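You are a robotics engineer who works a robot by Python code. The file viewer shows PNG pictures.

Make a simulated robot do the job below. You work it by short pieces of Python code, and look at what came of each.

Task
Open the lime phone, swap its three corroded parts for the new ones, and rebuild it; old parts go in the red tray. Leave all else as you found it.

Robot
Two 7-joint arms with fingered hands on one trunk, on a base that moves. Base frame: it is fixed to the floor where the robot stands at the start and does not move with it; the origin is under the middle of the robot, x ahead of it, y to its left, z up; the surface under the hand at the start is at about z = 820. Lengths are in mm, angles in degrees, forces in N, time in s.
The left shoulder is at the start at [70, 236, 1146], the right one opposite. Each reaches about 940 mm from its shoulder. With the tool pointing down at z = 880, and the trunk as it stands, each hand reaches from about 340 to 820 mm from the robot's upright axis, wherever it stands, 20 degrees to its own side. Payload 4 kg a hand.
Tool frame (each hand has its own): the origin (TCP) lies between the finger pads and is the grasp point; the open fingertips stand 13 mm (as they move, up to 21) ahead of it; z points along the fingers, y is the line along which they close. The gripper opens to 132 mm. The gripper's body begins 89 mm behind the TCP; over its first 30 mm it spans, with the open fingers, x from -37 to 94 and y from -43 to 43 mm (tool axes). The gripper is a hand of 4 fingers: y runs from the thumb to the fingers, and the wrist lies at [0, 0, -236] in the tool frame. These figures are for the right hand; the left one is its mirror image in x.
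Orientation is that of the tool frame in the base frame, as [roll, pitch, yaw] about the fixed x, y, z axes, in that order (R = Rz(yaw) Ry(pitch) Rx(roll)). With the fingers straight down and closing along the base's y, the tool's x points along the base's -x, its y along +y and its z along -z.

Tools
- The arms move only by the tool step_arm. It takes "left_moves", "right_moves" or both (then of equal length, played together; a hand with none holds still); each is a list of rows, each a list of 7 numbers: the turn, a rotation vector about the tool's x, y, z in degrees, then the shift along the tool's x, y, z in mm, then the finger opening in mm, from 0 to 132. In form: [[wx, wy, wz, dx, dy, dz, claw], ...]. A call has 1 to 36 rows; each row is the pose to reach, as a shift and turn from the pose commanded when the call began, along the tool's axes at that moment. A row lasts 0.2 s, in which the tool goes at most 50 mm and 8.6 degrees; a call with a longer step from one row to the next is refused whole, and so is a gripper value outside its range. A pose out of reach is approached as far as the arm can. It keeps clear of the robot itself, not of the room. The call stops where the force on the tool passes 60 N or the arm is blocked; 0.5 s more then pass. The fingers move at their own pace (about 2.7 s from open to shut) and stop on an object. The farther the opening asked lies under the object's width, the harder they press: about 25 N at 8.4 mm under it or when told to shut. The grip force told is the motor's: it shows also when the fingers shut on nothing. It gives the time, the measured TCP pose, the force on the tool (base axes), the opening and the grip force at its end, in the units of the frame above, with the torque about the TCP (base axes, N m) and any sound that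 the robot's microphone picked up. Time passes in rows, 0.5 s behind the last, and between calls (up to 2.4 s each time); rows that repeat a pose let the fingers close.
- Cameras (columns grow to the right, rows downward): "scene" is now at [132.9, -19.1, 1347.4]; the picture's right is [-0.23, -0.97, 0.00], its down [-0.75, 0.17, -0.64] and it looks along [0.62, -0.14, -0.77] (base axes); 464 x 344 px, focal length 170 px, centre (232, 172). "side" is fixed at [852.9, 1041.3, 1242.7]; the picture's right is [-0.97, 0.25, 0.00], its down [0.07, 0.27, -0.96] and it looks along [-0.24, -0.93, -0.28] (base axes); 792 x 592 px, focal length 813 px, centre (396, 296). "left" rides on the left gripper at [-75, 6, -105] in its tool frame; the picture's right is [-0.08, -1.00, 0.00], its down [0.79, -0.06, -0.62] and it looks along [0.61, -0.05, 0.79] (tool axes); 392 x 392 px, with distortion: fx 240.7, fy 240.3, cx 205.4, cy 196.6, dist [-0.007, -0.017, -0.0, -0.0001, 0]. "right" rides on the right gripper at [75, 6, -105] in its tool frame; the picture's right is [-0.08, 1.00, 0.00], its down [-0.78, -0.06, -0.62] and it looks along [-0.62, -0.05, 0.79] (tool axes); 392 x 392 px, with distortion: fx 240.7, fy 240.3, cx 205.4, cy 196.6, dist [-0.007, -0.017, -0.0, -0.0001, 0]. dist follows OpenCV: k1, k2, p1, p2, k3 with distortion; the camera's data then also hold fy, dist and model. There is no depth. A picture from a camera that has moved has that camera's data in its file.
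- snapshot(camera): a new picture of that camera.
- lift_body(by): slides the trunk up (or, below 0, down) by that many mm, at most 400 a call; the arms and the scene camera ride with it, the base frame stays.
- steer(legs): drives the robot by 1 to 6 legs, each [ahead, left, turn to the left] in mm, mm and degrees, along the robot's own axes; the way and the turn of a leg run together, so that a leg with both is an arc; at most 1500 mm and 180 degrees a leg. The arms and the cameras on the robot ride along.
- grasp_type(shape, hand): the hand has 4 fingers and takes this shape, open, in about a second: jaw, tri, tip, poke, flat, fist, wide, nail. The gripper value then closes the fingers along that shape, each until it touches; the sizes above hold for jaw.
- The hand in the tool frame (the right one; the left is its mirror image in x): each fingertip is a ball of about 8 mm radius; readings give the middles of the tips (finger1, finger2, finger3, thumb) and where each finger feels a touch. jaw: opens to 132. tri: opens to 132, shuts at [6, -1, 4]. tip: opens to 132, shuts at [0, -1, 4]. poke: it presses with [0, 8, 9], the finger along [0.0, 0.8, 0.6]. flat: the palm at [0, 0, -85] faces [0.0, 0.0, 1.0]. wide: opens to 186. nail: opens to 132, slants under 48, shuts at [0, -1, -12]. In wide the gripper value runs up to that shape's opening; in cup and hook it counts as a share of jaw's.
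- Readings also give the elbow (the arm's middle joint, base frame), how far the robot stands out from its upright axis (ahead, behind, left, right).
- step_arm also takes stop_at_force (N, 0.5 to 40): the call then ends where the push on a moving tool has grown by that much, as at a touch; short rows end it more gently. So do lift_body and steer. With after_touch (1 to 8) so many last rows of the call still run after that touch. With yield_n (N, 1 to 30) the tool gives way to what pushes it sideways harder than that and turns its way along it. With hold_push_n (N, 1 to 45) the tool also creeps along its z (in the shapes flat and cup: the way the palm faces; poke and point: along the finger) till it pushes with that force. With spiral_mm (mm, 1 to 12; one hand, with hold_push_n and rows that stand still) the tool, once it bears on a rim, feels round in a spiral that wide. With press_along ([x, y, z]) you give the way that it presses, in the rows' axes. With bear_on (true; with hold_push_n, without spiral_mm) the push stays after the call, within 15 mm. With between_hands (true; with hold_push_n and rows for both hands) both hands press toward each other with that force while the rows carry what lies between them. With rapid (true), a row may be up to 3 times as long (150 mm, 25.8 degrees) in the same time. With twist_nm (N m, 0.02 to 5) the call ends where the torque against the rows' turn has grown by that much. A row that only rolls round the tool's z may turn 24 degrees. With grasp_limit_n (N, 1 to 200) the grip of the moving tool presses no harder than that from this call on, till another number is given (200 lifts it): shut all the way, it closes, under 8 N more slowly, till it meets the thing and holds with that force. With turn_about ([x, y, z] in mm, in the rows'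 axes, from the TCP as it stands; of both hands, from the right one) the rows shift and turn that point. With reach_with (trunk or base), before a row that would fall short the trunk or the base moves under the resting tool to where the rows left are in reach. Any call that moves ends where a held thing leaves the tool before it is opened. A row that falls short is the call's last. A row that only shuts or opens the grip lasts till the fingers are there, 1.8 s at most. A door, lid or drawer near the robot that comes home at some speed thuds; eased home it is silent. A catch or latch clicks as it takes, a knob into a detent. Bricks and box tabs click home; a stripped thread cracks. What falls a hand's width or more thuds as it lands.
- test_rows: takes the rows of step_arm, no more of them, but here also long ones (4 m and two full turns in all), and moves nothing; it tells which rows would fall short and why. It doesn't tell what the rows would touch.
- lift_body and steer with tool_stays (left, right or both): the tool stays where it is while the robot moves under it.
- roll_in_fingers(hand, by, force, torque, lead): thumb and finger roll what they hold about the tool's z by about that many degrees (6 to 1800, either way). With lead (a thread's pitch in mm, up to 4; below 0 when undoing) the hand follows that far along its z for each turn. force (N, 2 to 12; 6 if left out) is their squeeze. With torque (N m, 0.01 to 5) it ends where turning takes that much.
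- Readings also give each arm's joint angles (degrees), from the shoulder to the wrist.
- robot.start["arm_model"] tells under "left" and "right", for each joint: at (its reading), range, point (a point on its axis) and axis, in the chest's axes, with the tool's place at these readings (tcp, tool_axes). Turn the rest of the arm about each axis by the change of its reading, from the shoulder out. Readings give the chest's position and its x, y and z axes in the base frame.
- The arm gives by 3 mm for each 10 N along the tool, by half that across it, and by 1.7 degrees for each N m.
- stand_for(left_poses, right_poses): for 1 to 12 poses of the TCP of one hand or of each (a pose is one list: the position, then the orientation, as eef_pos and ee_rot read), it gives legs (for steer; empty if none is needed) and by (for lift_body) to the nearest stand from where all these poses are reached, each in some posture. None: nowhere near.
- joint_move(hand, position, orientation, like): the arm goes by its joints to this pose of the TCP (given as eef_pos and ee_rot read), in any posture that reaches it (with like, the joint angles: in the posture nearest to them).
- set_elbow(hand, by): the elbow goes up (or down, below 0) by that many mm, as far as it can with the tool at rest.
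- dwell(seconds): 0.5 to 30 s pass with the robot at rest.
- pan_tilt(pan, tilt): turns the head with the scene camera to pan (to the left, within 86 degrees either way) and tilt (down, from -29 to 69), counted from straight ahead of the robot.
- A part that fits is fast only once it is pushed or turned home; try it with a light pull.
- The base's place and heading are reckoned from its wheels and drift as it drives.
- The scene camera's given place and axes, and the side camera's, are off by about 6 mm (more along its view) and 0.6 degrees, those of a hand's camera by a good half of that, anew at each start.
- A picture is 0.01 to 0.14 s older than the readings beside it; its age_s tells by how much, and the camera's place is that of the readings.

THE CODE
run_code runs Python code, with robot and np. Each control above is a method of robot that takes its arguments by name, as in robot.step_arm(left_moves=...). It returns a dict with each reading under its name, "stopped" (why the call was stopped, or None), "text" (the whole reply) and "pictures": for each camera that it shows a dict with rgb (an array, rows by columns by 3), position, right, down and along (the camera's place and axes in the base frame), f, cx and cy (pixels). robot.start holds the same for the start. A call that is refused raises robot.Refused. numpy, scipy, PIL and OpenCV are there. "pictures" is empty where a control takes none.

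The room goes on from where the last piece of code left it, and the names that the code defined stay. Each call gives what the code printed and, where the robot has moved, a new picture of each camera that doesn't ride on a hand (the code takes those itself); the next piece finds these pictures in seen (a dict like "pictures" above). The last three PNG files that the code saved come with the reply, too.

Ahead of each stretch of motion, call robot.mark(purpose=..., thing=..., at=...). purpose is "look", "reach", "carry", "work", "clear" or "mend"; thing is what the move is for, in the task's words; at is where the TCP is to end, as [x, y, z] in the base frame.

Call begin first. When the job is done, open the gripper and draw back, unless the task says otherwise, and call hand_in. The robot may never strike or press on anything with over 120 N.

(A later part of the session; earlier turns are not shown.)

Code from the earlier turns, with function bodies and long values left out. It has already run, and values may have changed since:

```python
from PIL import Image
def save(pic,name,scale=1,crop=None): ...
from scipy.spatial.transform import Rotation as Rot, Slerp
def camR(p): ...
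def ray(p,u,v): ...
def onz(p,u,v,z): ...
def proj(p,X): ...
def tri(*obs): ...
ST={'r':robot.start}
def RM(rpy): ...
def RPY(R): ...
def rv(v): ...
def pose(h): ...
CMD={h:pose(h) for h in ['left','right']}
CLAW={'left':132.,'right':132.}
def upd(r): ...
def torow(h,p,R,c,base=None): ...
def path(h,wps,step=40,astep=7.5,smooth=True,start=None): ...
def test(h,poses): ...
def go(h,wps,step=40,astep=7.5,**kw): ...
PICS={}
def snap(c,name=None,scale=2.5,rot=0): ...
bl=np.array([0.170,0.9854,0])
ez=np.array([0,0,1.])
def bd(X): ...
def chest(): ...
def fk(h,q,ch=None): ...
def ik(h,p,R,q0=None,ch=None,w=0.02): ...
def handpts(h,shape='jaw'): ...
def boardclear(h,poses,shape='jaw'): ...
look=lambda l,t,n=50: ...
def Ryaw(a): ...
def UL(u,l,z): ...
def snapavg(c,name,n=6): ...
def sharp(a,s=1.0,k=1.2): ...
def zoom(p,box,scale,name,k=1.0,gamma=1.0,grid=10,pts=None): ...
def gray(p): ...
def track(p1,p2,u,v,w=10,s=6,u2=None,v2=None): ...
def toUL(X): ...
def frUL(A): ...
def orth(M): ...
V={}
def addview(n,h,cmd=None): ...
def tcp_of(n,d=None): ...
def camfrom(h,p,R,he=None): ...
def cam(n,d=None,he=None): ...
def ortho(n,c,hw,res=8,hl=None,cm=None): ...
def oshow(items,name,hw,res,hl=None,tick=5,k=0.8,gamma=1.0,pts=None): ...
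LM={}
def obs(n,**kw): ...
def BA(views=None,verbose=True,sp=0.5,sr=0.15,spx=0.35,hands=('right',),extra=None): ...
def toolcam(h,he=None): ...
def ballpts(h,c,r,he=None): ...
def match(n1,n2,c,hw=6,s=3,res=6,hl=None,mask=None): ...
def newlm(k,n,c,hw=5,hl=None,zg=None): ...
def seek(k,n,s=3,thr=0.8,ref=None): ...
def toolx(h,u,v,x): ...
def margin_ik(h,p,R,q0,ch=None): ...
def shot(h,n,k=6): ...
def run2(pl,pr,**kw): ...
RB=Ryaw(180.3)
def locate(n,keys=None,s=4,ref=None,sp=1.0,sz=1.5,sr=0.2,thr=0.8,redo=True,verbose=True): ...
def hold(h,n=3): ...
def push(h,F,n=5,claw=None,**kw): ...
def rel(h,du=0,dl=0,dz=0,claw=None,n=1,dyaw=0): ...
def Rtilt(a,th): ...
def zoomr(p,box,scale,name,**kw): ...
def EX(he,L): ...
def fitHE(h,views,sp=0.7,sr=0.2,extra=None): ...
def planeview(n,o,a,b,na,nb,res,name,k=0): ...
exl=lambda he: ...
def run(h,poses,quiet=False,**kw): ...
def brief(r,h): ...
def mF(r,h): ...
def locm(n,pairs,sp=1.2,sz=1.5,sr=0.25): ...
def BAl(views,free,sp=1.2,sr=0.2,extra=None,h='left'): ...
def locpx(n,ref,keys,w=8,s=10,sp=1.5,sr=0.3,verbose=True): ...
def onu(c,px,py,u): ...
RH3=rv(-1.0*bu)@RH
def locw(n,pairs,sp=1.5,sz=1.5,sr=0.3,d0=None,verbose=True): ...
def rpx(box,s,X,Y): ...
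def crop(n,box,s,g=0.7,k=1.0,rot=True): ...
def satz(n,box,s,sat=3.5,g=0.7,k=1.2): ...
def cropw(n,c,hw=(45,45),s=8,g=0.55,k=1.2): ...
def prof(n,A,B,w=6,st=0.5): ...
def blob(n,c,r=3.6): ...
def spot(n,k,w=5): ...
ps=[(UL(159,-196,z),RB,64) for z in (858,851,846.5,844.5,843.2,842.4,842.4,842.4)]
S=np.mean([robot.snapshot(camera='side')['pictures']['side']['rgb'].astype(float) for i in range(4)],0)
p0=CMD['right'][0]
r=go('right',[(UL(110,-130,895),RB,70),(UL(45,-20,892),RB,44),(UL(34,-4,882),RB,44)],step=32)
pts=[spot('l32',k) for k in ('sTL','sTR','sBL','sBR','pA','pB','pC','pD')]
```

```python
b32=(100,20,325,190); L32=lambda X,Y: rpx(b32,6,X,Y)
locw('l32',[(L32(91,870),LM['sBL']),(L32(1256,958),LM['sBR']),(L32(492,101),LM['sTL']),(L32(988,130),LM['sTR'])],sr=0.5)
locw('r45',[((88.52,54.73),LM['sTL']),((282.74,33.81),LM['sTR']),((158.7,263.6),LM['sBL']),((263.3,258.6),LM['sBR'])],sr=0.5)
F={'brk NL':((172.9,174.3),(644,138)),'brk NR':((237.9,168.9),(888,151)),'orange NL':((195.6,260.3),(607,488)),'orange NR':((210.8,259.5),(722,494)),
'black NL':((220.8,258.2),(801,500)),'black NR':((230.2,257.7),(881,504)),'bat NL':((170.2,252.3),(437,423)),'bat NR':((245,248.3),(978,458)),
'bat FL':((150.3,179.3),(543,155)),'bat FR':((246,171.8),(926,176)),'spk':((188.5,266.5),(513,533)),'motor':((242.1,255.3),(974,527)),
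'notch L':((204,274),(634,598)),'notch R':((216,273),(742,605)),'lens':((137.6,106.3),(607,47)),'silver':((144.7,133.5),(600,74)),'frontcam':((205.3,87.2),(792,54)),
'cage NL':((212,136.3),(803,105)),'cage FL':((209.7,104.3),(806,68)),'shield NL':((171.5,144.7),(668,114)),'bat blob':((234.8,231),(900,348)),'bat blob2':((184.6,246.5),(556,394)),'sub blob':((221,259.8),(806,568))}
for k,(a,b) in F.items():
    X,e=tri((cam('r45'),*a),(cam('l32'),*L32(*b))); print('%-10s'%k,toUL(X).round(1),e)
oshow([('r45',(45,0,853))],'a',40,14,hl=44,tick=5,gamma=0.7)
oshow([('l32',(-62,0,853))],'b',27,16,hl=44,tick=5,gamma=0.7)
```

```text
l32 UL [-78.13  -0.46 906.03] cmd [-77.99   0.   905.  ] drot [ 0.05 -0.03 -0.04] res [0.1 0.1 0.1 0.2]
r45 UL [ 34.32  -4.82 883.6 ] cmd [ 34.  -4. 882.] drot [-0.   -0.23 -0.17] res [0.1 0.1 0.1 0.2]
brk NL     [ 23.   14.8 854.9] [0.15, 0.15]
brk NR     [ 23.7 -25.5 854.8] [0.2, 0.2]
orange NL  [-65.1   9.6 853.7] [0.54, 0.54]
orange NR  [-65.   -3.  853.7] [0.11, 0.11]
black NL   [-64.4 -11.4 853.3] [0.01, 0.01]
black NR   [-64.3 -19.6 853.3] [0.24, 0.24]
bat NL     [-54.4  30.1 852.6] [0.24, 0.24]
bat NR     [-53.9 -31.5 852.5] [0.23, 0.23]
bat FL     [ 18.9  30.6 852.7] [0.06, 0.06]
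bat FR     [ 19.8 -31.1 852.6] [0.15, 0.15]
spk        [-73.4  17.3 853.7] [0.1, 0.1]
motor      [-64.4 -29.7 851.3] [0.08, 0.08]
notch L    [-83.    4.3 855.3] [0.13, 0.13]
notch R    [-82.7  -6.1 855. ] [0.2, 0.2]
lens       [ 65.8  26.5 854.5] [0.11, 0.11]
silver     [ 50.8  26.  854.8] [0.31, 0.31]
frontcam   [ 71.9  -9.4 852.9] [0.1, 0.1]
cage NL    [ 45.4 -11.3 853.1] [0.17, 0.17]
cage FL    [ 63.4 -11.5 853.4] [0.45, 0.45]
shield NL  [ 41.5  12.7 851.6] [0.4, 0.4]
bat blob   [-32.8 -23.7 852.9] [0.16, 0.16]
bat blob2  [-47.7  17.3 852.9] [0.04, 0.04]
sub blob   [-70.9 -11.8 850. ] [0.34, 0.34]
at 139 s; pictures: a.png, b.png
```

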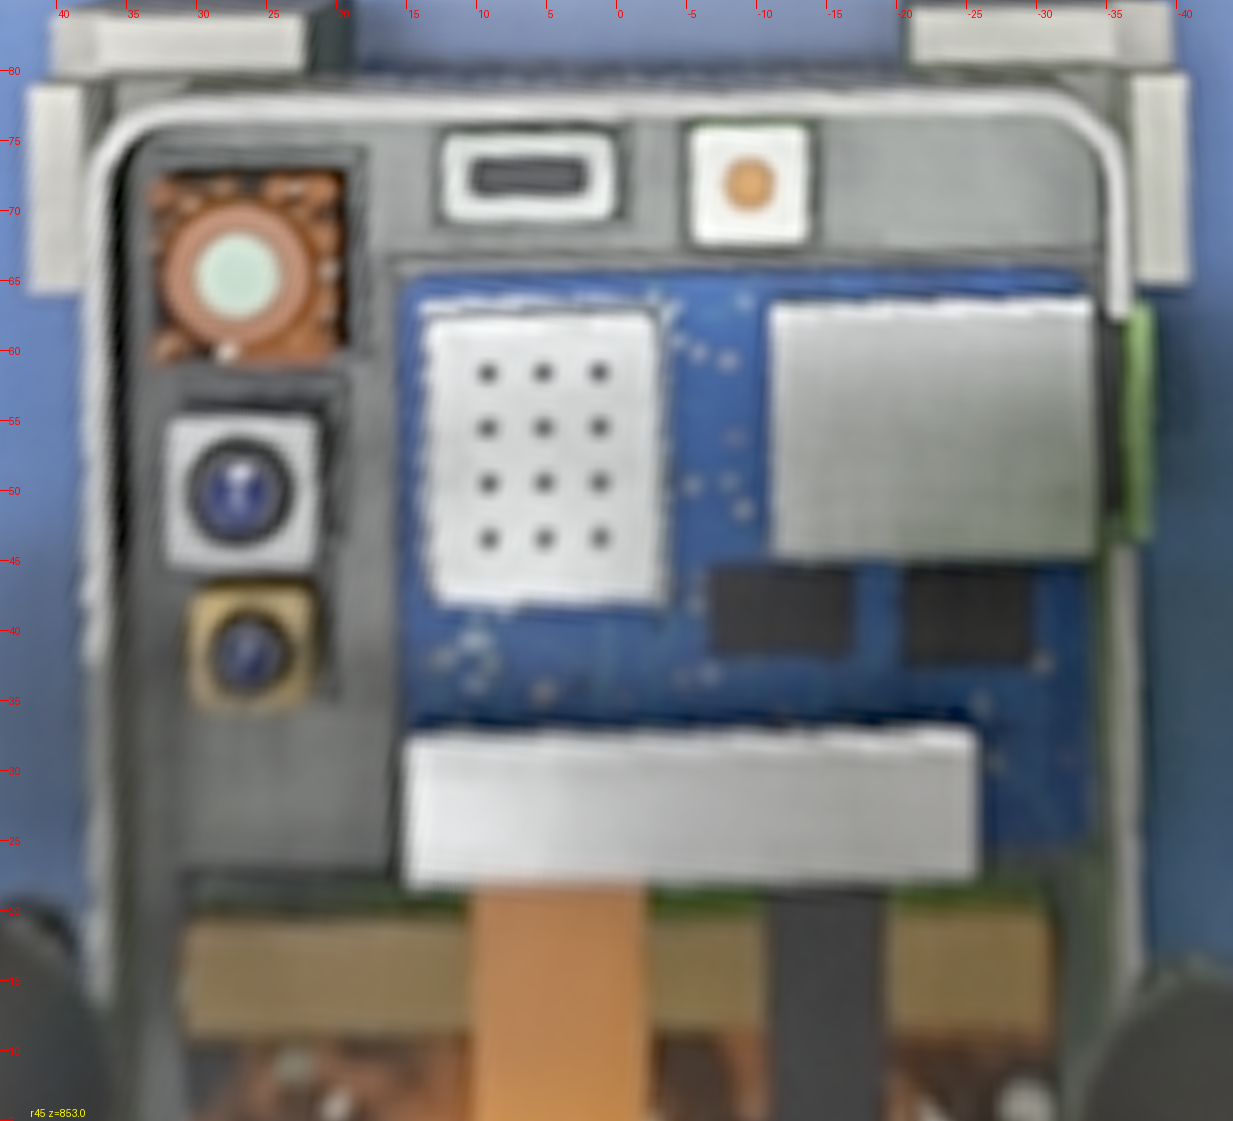

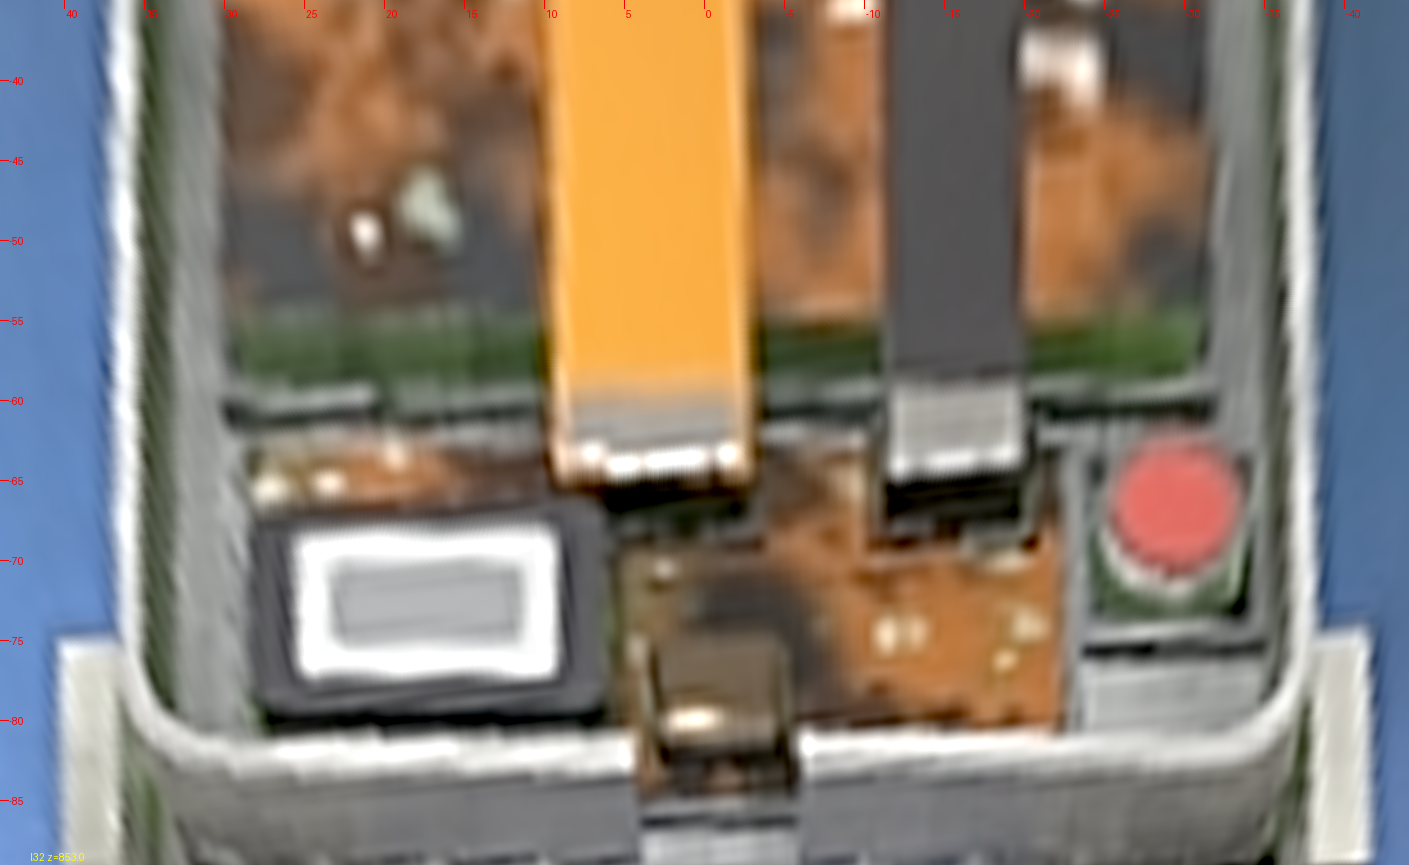

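```python
print(ST['r']['right_fingertips'],ST['r']['right_width'])
shot('left','l32b',k=16); V['l32b']['d']=V['l32']['d'].copy()
p,R=tcp_of('r45'); pu=toUL(p); print(pu)
planeview('l32b',(pu[0],pu[1]+40,pu[2]+12),(0,-1,0),(0,0,1),30,20,22,'a',k=0.5)
planeview('l32b',(pu[0],pu[1]-42,pu[2]+12),(0,-1,0),(0,0,1),30,20,22,'b',k=0.5)
Image.fromarray(np.concatenate([crop('r45',(100,165,160,230),12,g=0.55,rot=False),crop('r45',(240,165,300,230),12,g=0.55,rot=False)],1)).save('c.png')
```

```text
[[22.6, 101.8, -11.0], [-0.3, 28.6, -11.7], [-23.2, 100.5, -9.9], [0.5, -35.0, -10.3]] 46.7
[ 34.32  -4.82 883.6 ]
at 139 s; pictures: a.png, b.png, c.png
```

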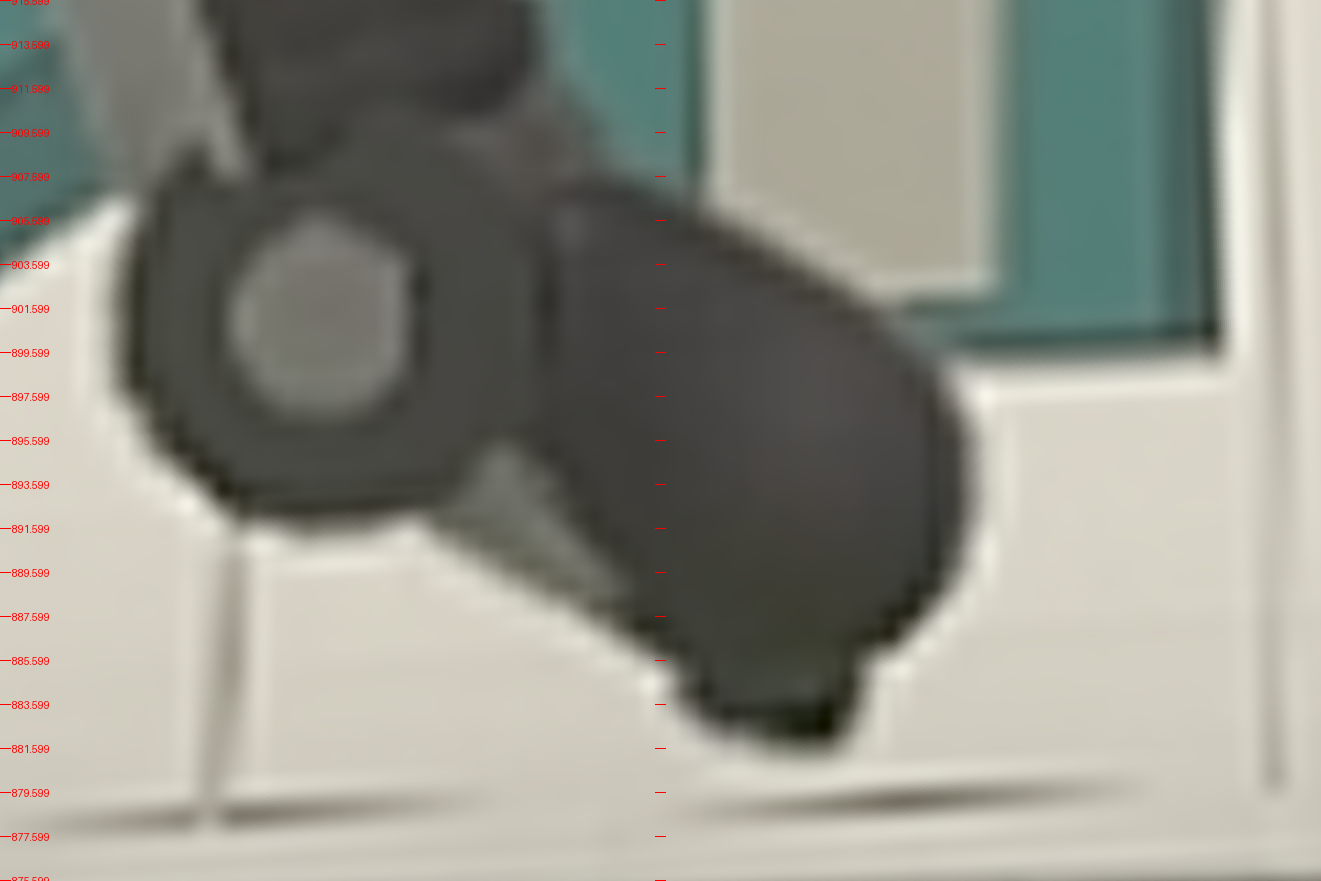

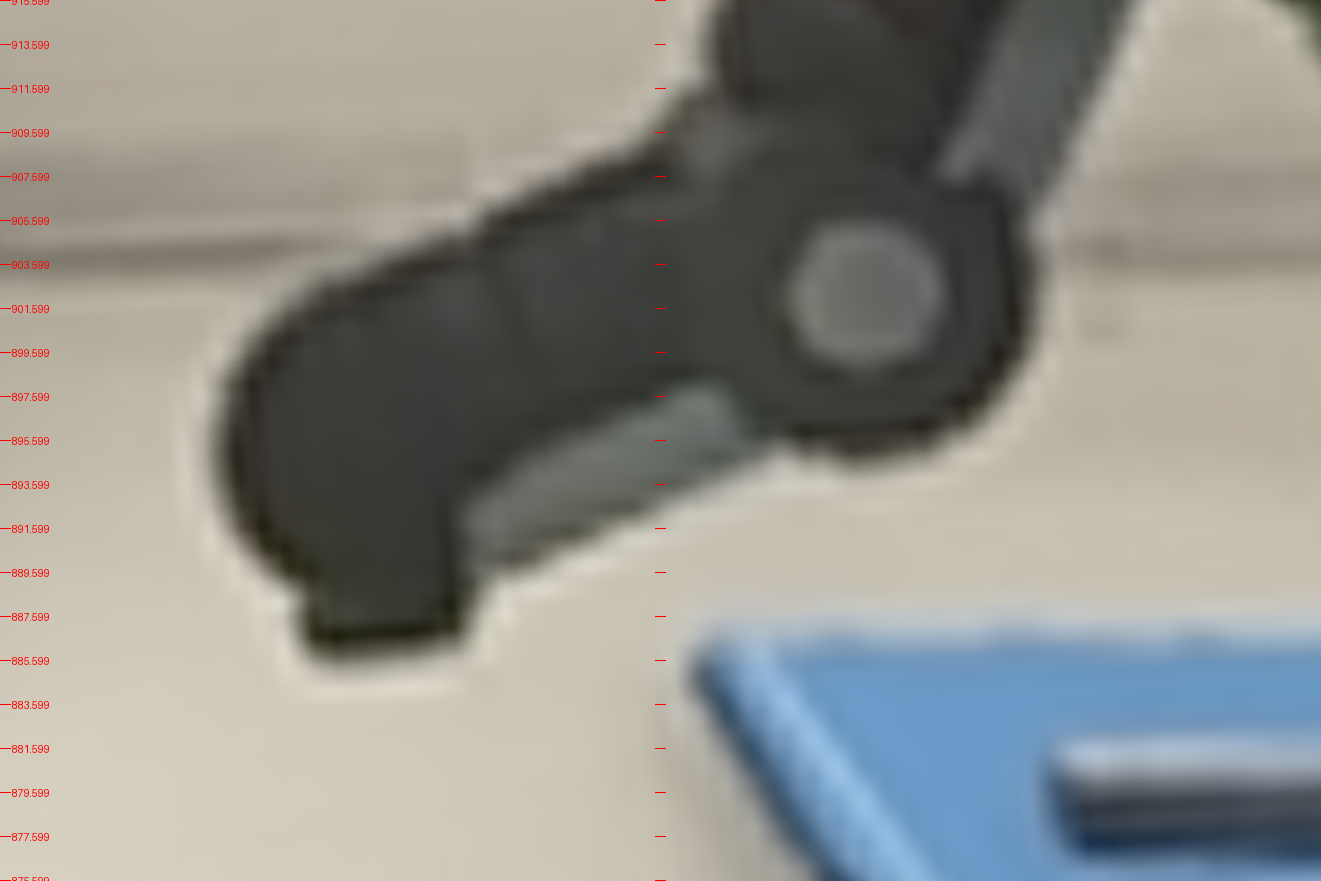

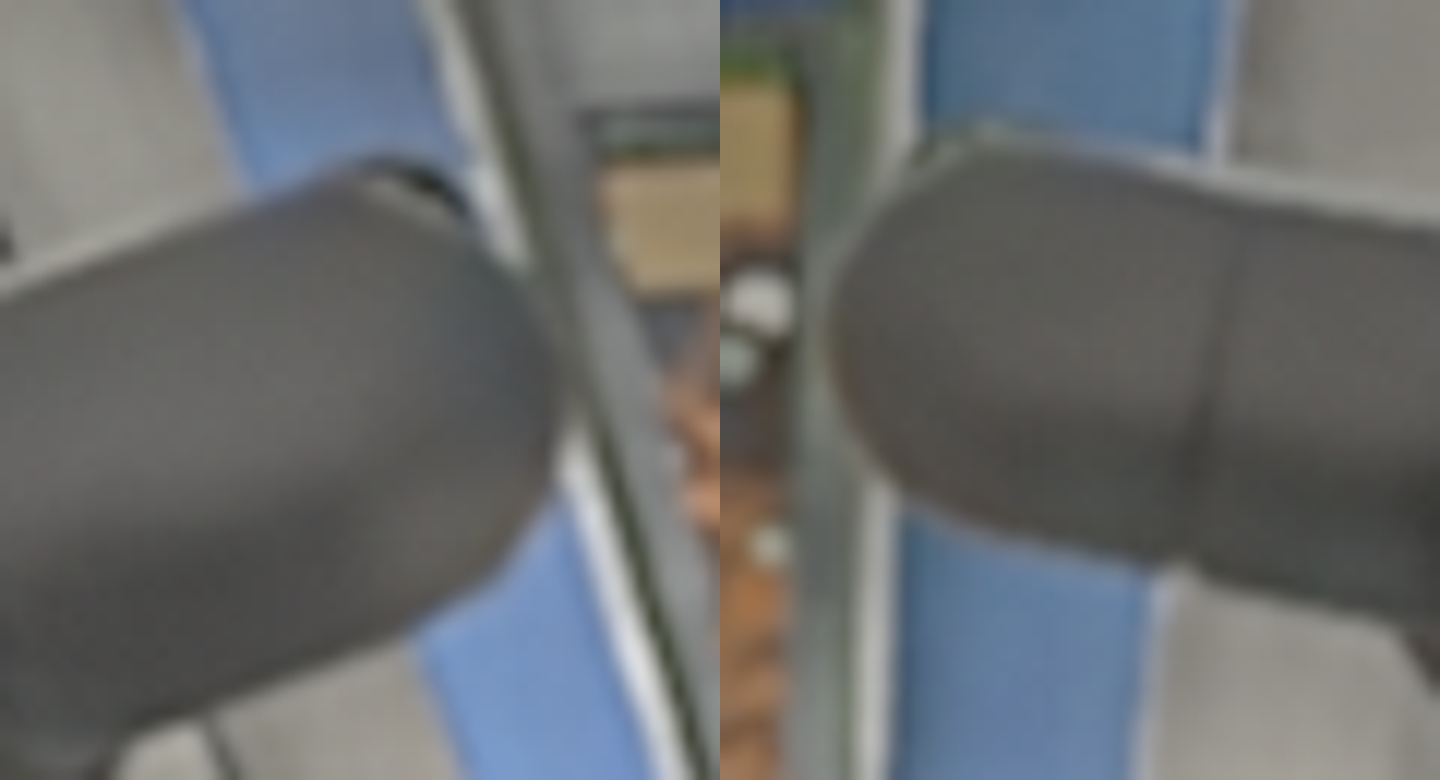

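```python
for n,rn in (('l3','r14'),('l6','r17'),('l8','r18')):
    print(n,toUL(tcp_of(rn)[0]).round(1),V[n]['d'].round(1))
pu=toUL(tcp_of('r14')[0]); planeview('l3',(pu[0],pu[1],pu[2]+10),(0,-1,0),(0,0,1),55,20,12,'a',k=0.5)
pu=toUL(tcp_of('r18')[0]); planeview('l8',(pu[0],pu[1],pu[2]+10),(0,-1,0),(0,0,1),55,20,12,'b',k=0.5)
print('r24 joints',toolx('right',100+1162/6,120+(1112-720)/6,9).round(1),toolx('right',100+35/6,120+(1165-720)/6,10).round(1))
print('r45 joints',toolx('right',968/3,562/3,9).round(1),toolx('right',218/3,595/3,10).round(1))
```

```text
l3 [ 51.8  26.5 853.7] [-0.2  1.3  1.1  0.2 -0.1 -0.1]
l6 [ 51.7  26.3 854.4] [ 0.5  1.4  1.2  0.3 -0.1 -0.1]
l8 [ 52.2  26.2 855.9] [0. 0. 0. 0. 0. 0.]
r24 joints [  9.   38.8 -18.7] [ 10.  -39.6 -17.9]
r45 joints [  9.   49.4 -21.2] [ 10.  -53.7 -19.4]
at 139 s; pictures: a.png, b.png
```

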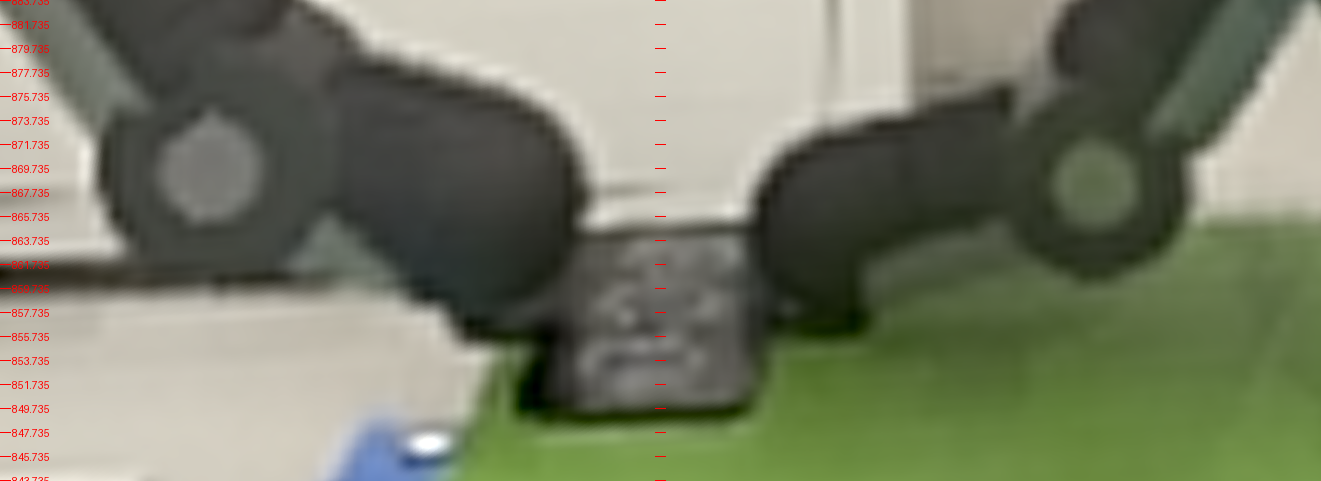

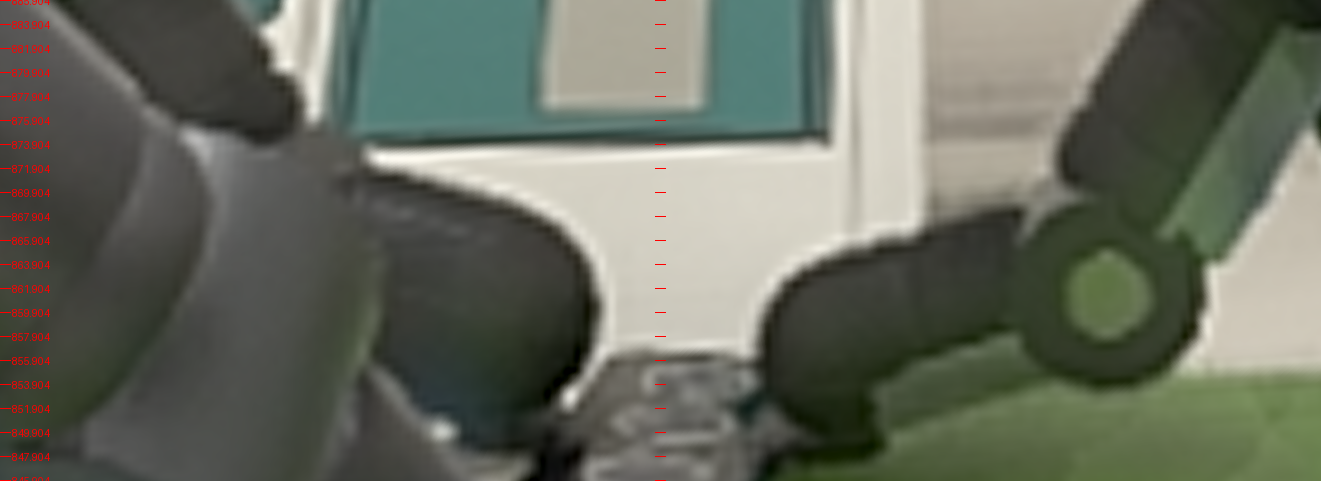

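```python
robot.mark(purpose='reach',thing='bracket over the flex connectors',at=UL(27.6,-5.6,854).tolist())
pl=path('left',[(UL(-55,-3.5,880),RH3,40),(UL(-47.6,-3.5,866),RH3,36)],step=12)
pr=path('right',[(UL(28,-5.6,865),RB,39),(UL(27.6,-5.6,854.5),RB,39)],step=8)
r=run2(pl+[pl[-1]]*2,pr+[pr[-1]]*2)
print(r['left_fingertips'],r['right_fingertips'])
shot('right','r46',k=10); zoom('r46',(60,40,360,300),4,'a',gamma=0.7,grid=20)
shot('left','l33',k=10); zoomr('l33',(0,0,392,392),3,'b',gamma=0.7,grid=20)
locate('r46',['sTL','sTR'],ref='r45',thr=0.7)
```

```text
left t 141.7 stop stopped in row 8 (left hand): the held thing left the tool; the commanded pose is now the measured one UL [-50.3  -3.  867.9] cmd [-50.3  -3.  867.9] rot [178.9, -34.8, -8.9] F [-1.1, 3.0, 1.4] w 36.2 g 0.2
    left_mean force: [-0.13, 2.12, 1.7] | left_touch: [-, [-5.5, 23.8, 14.0], -, [-4.3, -33.5, 14.1]] | right_mean force: [-0.1, 0.32, 0.03] | stopped in row 8 (left hand): the held thing left the tool; the commanded pose is now the measured one
right t 141.7 stop stopped in row 8 (left hand): the held thing left the tool; the commanded pose is now the measured one UL [ 26.8  -6.6 856. ] cmd [ 26.8  -6.6 856. ] rot [-179.9, -0.1, -9.7] F [0.2, -0.3, 0.2] w 39.8 g 0.1
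    left_mean force: [-0.13, 2.12, 1.7] | left_touch: [-, [-5.5, 23.8, 14.0], -, [-4.3, -33.5, 14.1]] | right_mean force: [-0.1, 0.32, 0.03] | stopped in row 8 (left hand): the held thing left the tool; the commanded pose is now the measured one
[[-22.6, 100.4, -9.8], [-0.3, 25.5, 4.7], [23.4, 101.2, -9.6], [-0.3, -28.7, 3.7]] [[22.6, 101.8, -11.0], [0.2, 28.1, -11.1], [-22.8, 103.4, -11.9], [-0.1, -30.2, -11.8]]
r46 UL [ 27.35  -6.14 856.13] cmd [ 26.82  -6.64 856.  ] drot [ 0.01 -0.01  0.02] res {'sTL': 0.0, 'sTR': 0.0}
at 142 s; pictures: scene, side, a.png, b.png
```

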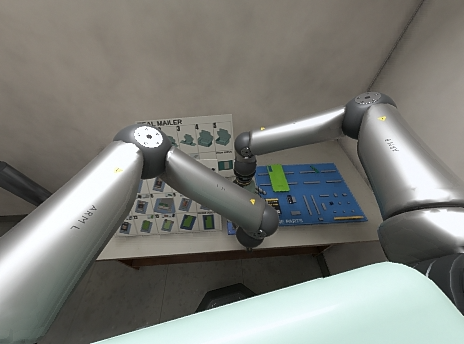

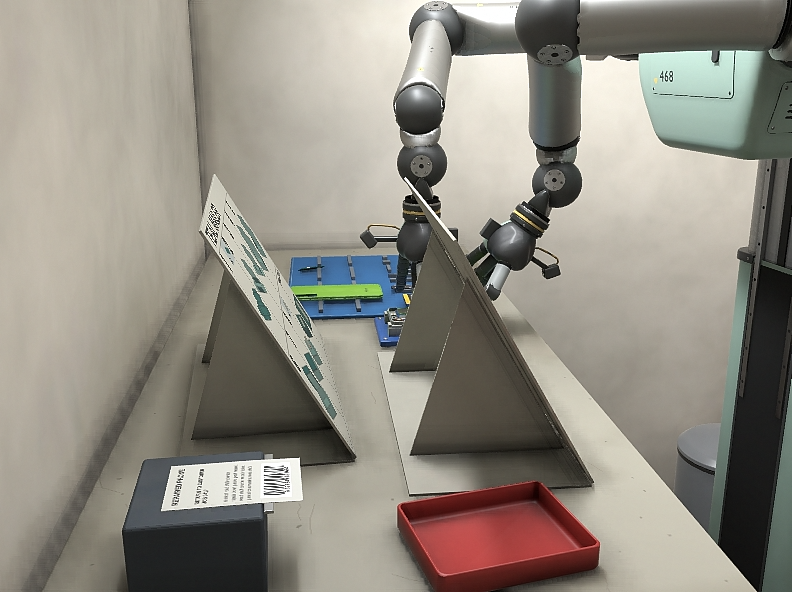

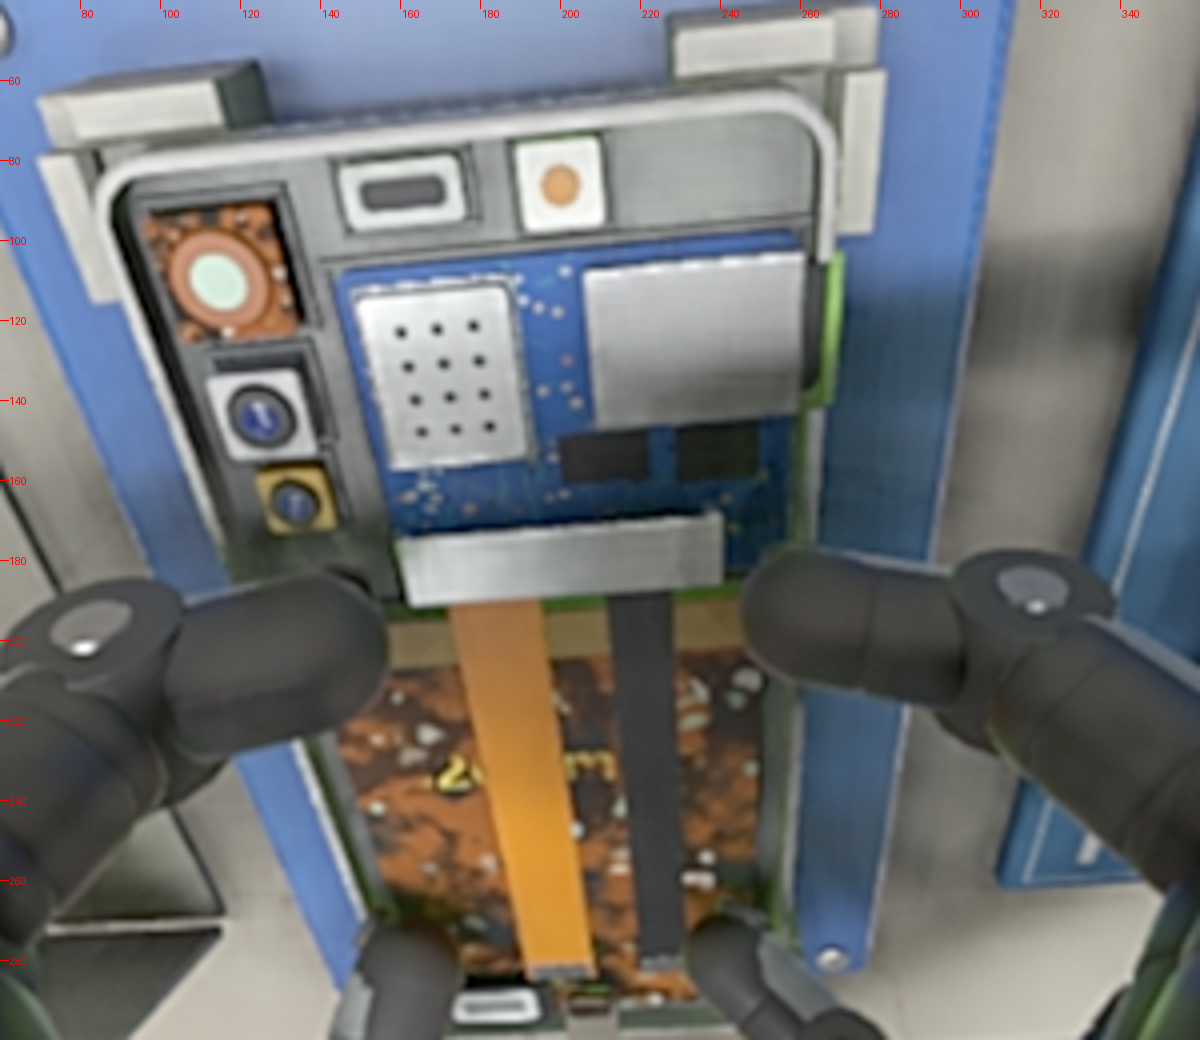

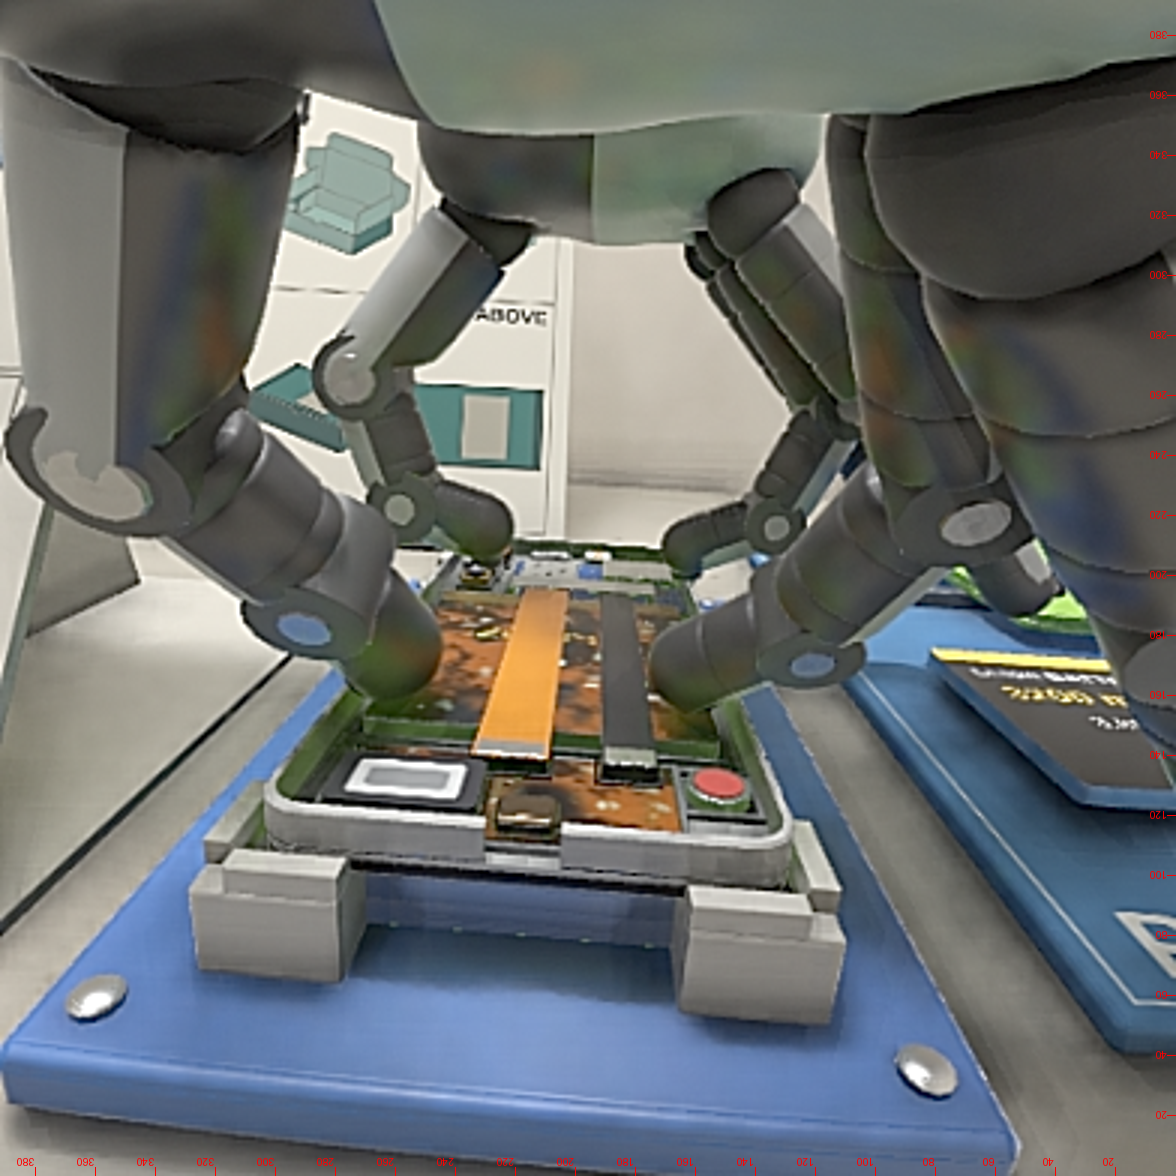

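```python
bf=(0,0,392,392); L33=lambda X,Y: rpx(bf,3,X,Y)
for k in ('sBL','sBR'): V['l32']['obs'][k]={'sBL':np.array(L32(91,870)),'sBR':np.array(L32(1256,958))}[k]
q1,m1=track(V['l32'],V['l33'],*V['l32']['obs']['sBL'],w=10,s=6,u2=L33(95,997)[0],v2=L33(95,997)[1]); q2,m2=track(V['l32'],V['l33'],*V['l32']['obs']['sBR'],w=10,s=6,u2=L33(926,1070)[0],v2=L33(926,1070)[1])
print(q1,m1,q2,m2)
locw('l33',[(q1,LM['sBL']),(q2,LM['sBR']),(L33(598,554),(71.9,-9.4,852.9))],sp=2.5,sz=2.5,sr=0.4)
ims=[]
for n in ('l32','l33'):
    planeview(n,(-83.3,0,852),(0,-1,0),(0,0,1),42,8,17,'t',k=0.5); ims.append(np.asarray(Image.open('t.png')))
Image.fromarray(np.concatenate(ims,0)).save('a.png')
zoomr('l33',(150,180,270,240),12,'b',gamma=0.6,grid=10)
print('left joints',toolx('left',*L33(812,665),-9).round(1),toolx('left',*L33(305,630),-10).round(1))
oshow([('r46',(28,-5,854.8))],'c',14,16,hl=45,tick=5,gamma=0.6)
```

```text
[360.46  58.17] 0.7821198105812073 [84.96 34.71] 0.7630845904350281
l33 UL [-49.21  -2.91 867.32] cmd [-50.32  -3.   867.9 ] drot [ 0.4  -0.08  0.19] res [0.2 0.2 0.4]
left joints [ -9.   39.5 -11.3] [-10.  -36.6 -14.8]
at 142 s; pictures: a.png, b.png, c.png
```

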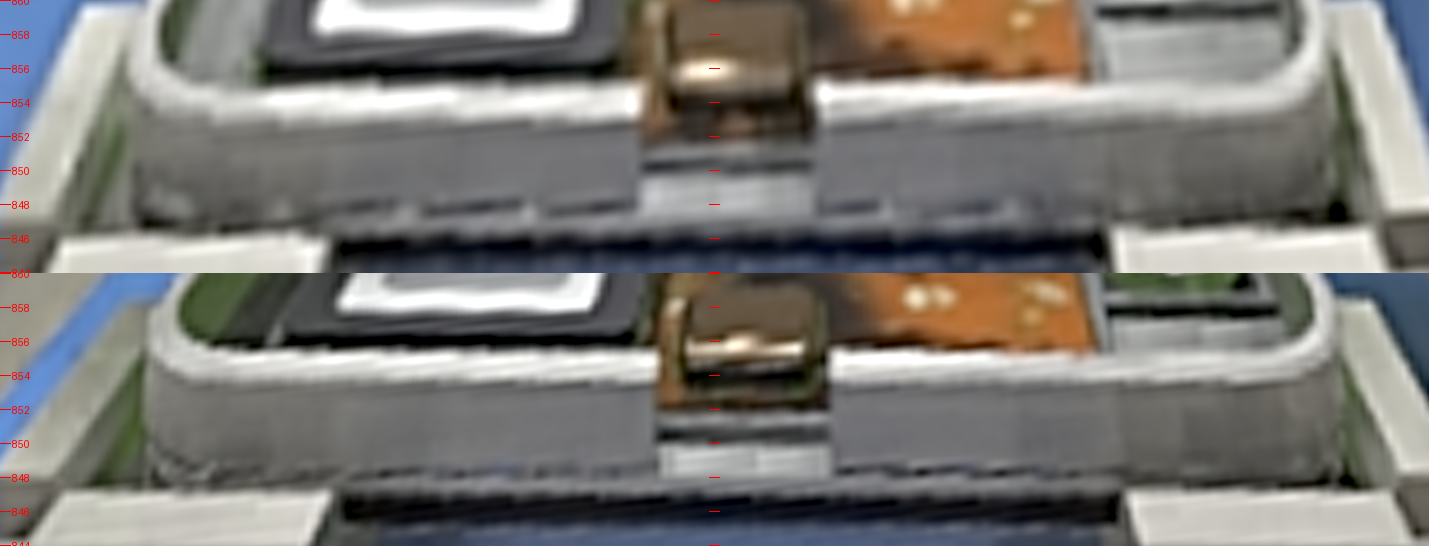

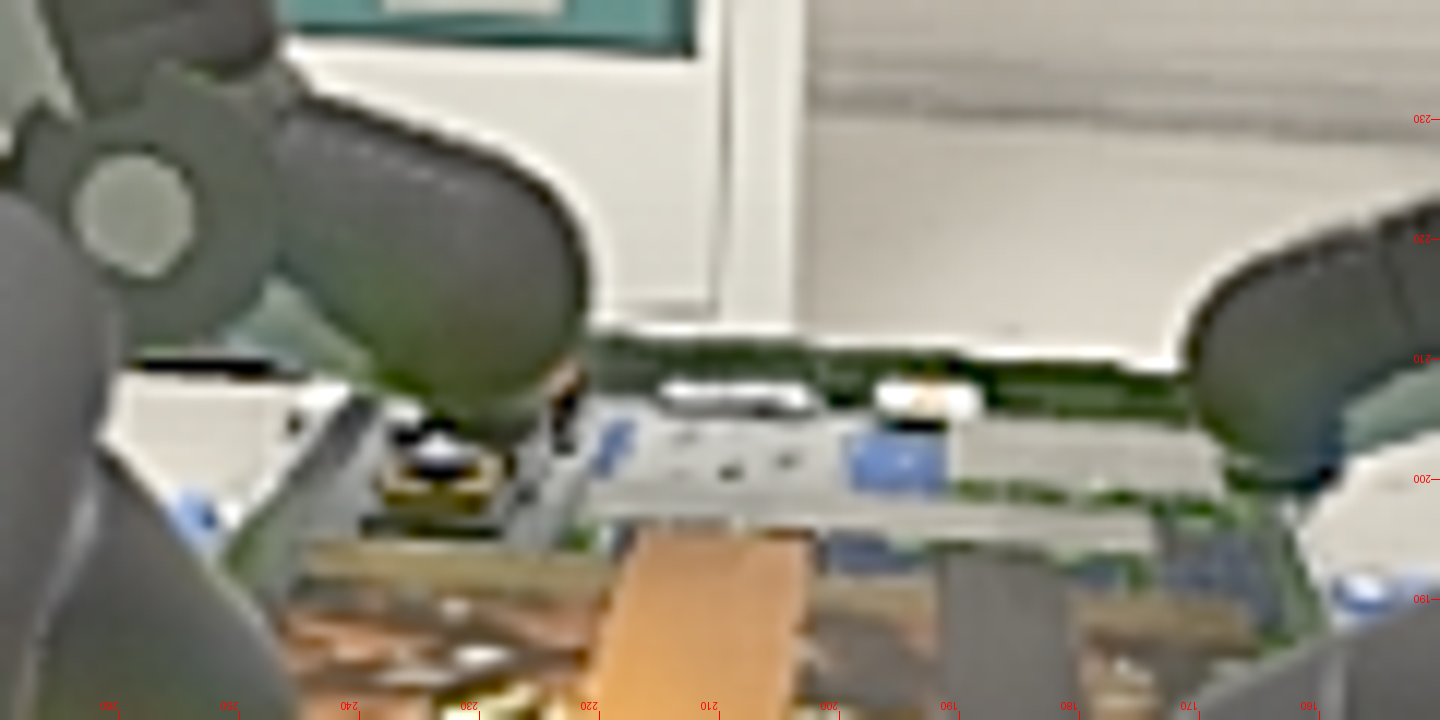

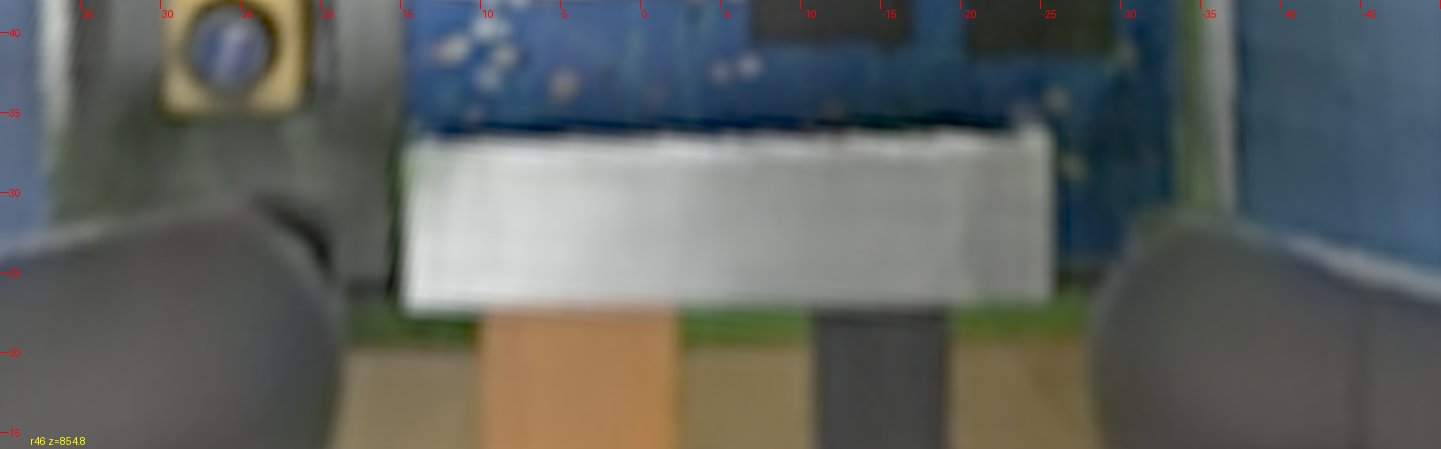

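```python
def rebase(n):
    h=V[n]['h']; p,R=tcp_of(n); CMD[h]=(p.copy(),CMD[h][1])
def fixrot(h,R):
    pass
print(Rot.from_matrix(CMD['right'][1]@RB.T).as_rotvec(degrees=True),Rot.from_matrix(CMD['left'][1]@RH3.T).as_rotvec(degrees=True))
rebase('r46'); rebase('l33'); CMD['right']=(CMD['right'][0],RB); CMD['left']=(CMD['left'][0],RH3)
robot.mark(purpose='reach',thing='bracket over the flex connectors',at=UL(28,-6.3,850).tolist())
pL=CMD['left'][0]
pl=[(pL+0.4*bl-ez*z,RH3,36) for z in (1.2,2.6,4,5,5,5)]
pr=[(UL(28,-6.3,z),RB,36) for z in (854.5,852.5,851,850.1,850.1,850.1)]
r=run2(pl,pr)
print(r['right_fingertips'])
shot('right','r47',k=8); locate('r47',['sTL','sTR'],ref='r46',thr=0.7); zoom('r47',(100,130,300,240),7,'a',gamma=0.7,grid=20)
shot('left','l34',k=8); zoomr('l34',(150,180,270,240),12,'b',gamma=0.6,grid=10)
```

```text
[ 0.08 -0.12 -0.2 ] [0.29 0.14 0.02]
left t 143.2 stop None UL [-50.5  -2.1 865. ] cmd [-49.2  -2.5 862.3] rot [178.3, -35.1, -8.6] F [-0.4, 2.5, 13.3] w 38.4 g 0.0
    left_mean force: [-0.37, 3.05, 13.37] | left_touch: [-, [-4.6, 26.6, 14.6], -, [-4.0, -30.9, 13.4]] | right_mean force: [0.04, 0.46, 1.42] | right_touch: [-, -, -, [-0.9, -20.9, -2.8]]
right t 143.2 stop None UL [ 25.8  -6.6 851.6] cmd [ 28.   -6.3 850.1] rot [-179.8, -0.2, -9.7] F [0.5, 1.3, 1.5] w 36.6 g 0.1
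    left_mean force: [-0.37, 3.05, 13.37] | left_touch: [-, [-4.6, 26.6, 14.6], -, [-4.0, -30.9, 13.4]] | right_mean force: [0.04, 0.46, 1.42] | right_touch: [-, -, -, [-0.9, -20.9, -2.8]]
[[23.5, 99.5, -10.1], [0.3, 26.1, -11.1], [-23.6, 103.6, -12.7], [-0.2, -27.6, -13.0]]
r47 UL [ 27.69  -6.74 850.69] cmd [ 28.   -6.3 850.1] drot [-0.01 -0.   -0.13] res {'sTL': 0.0, 'sTR': 0.1}
at 143 s; pictures: scene, side, a.png, b.png
```

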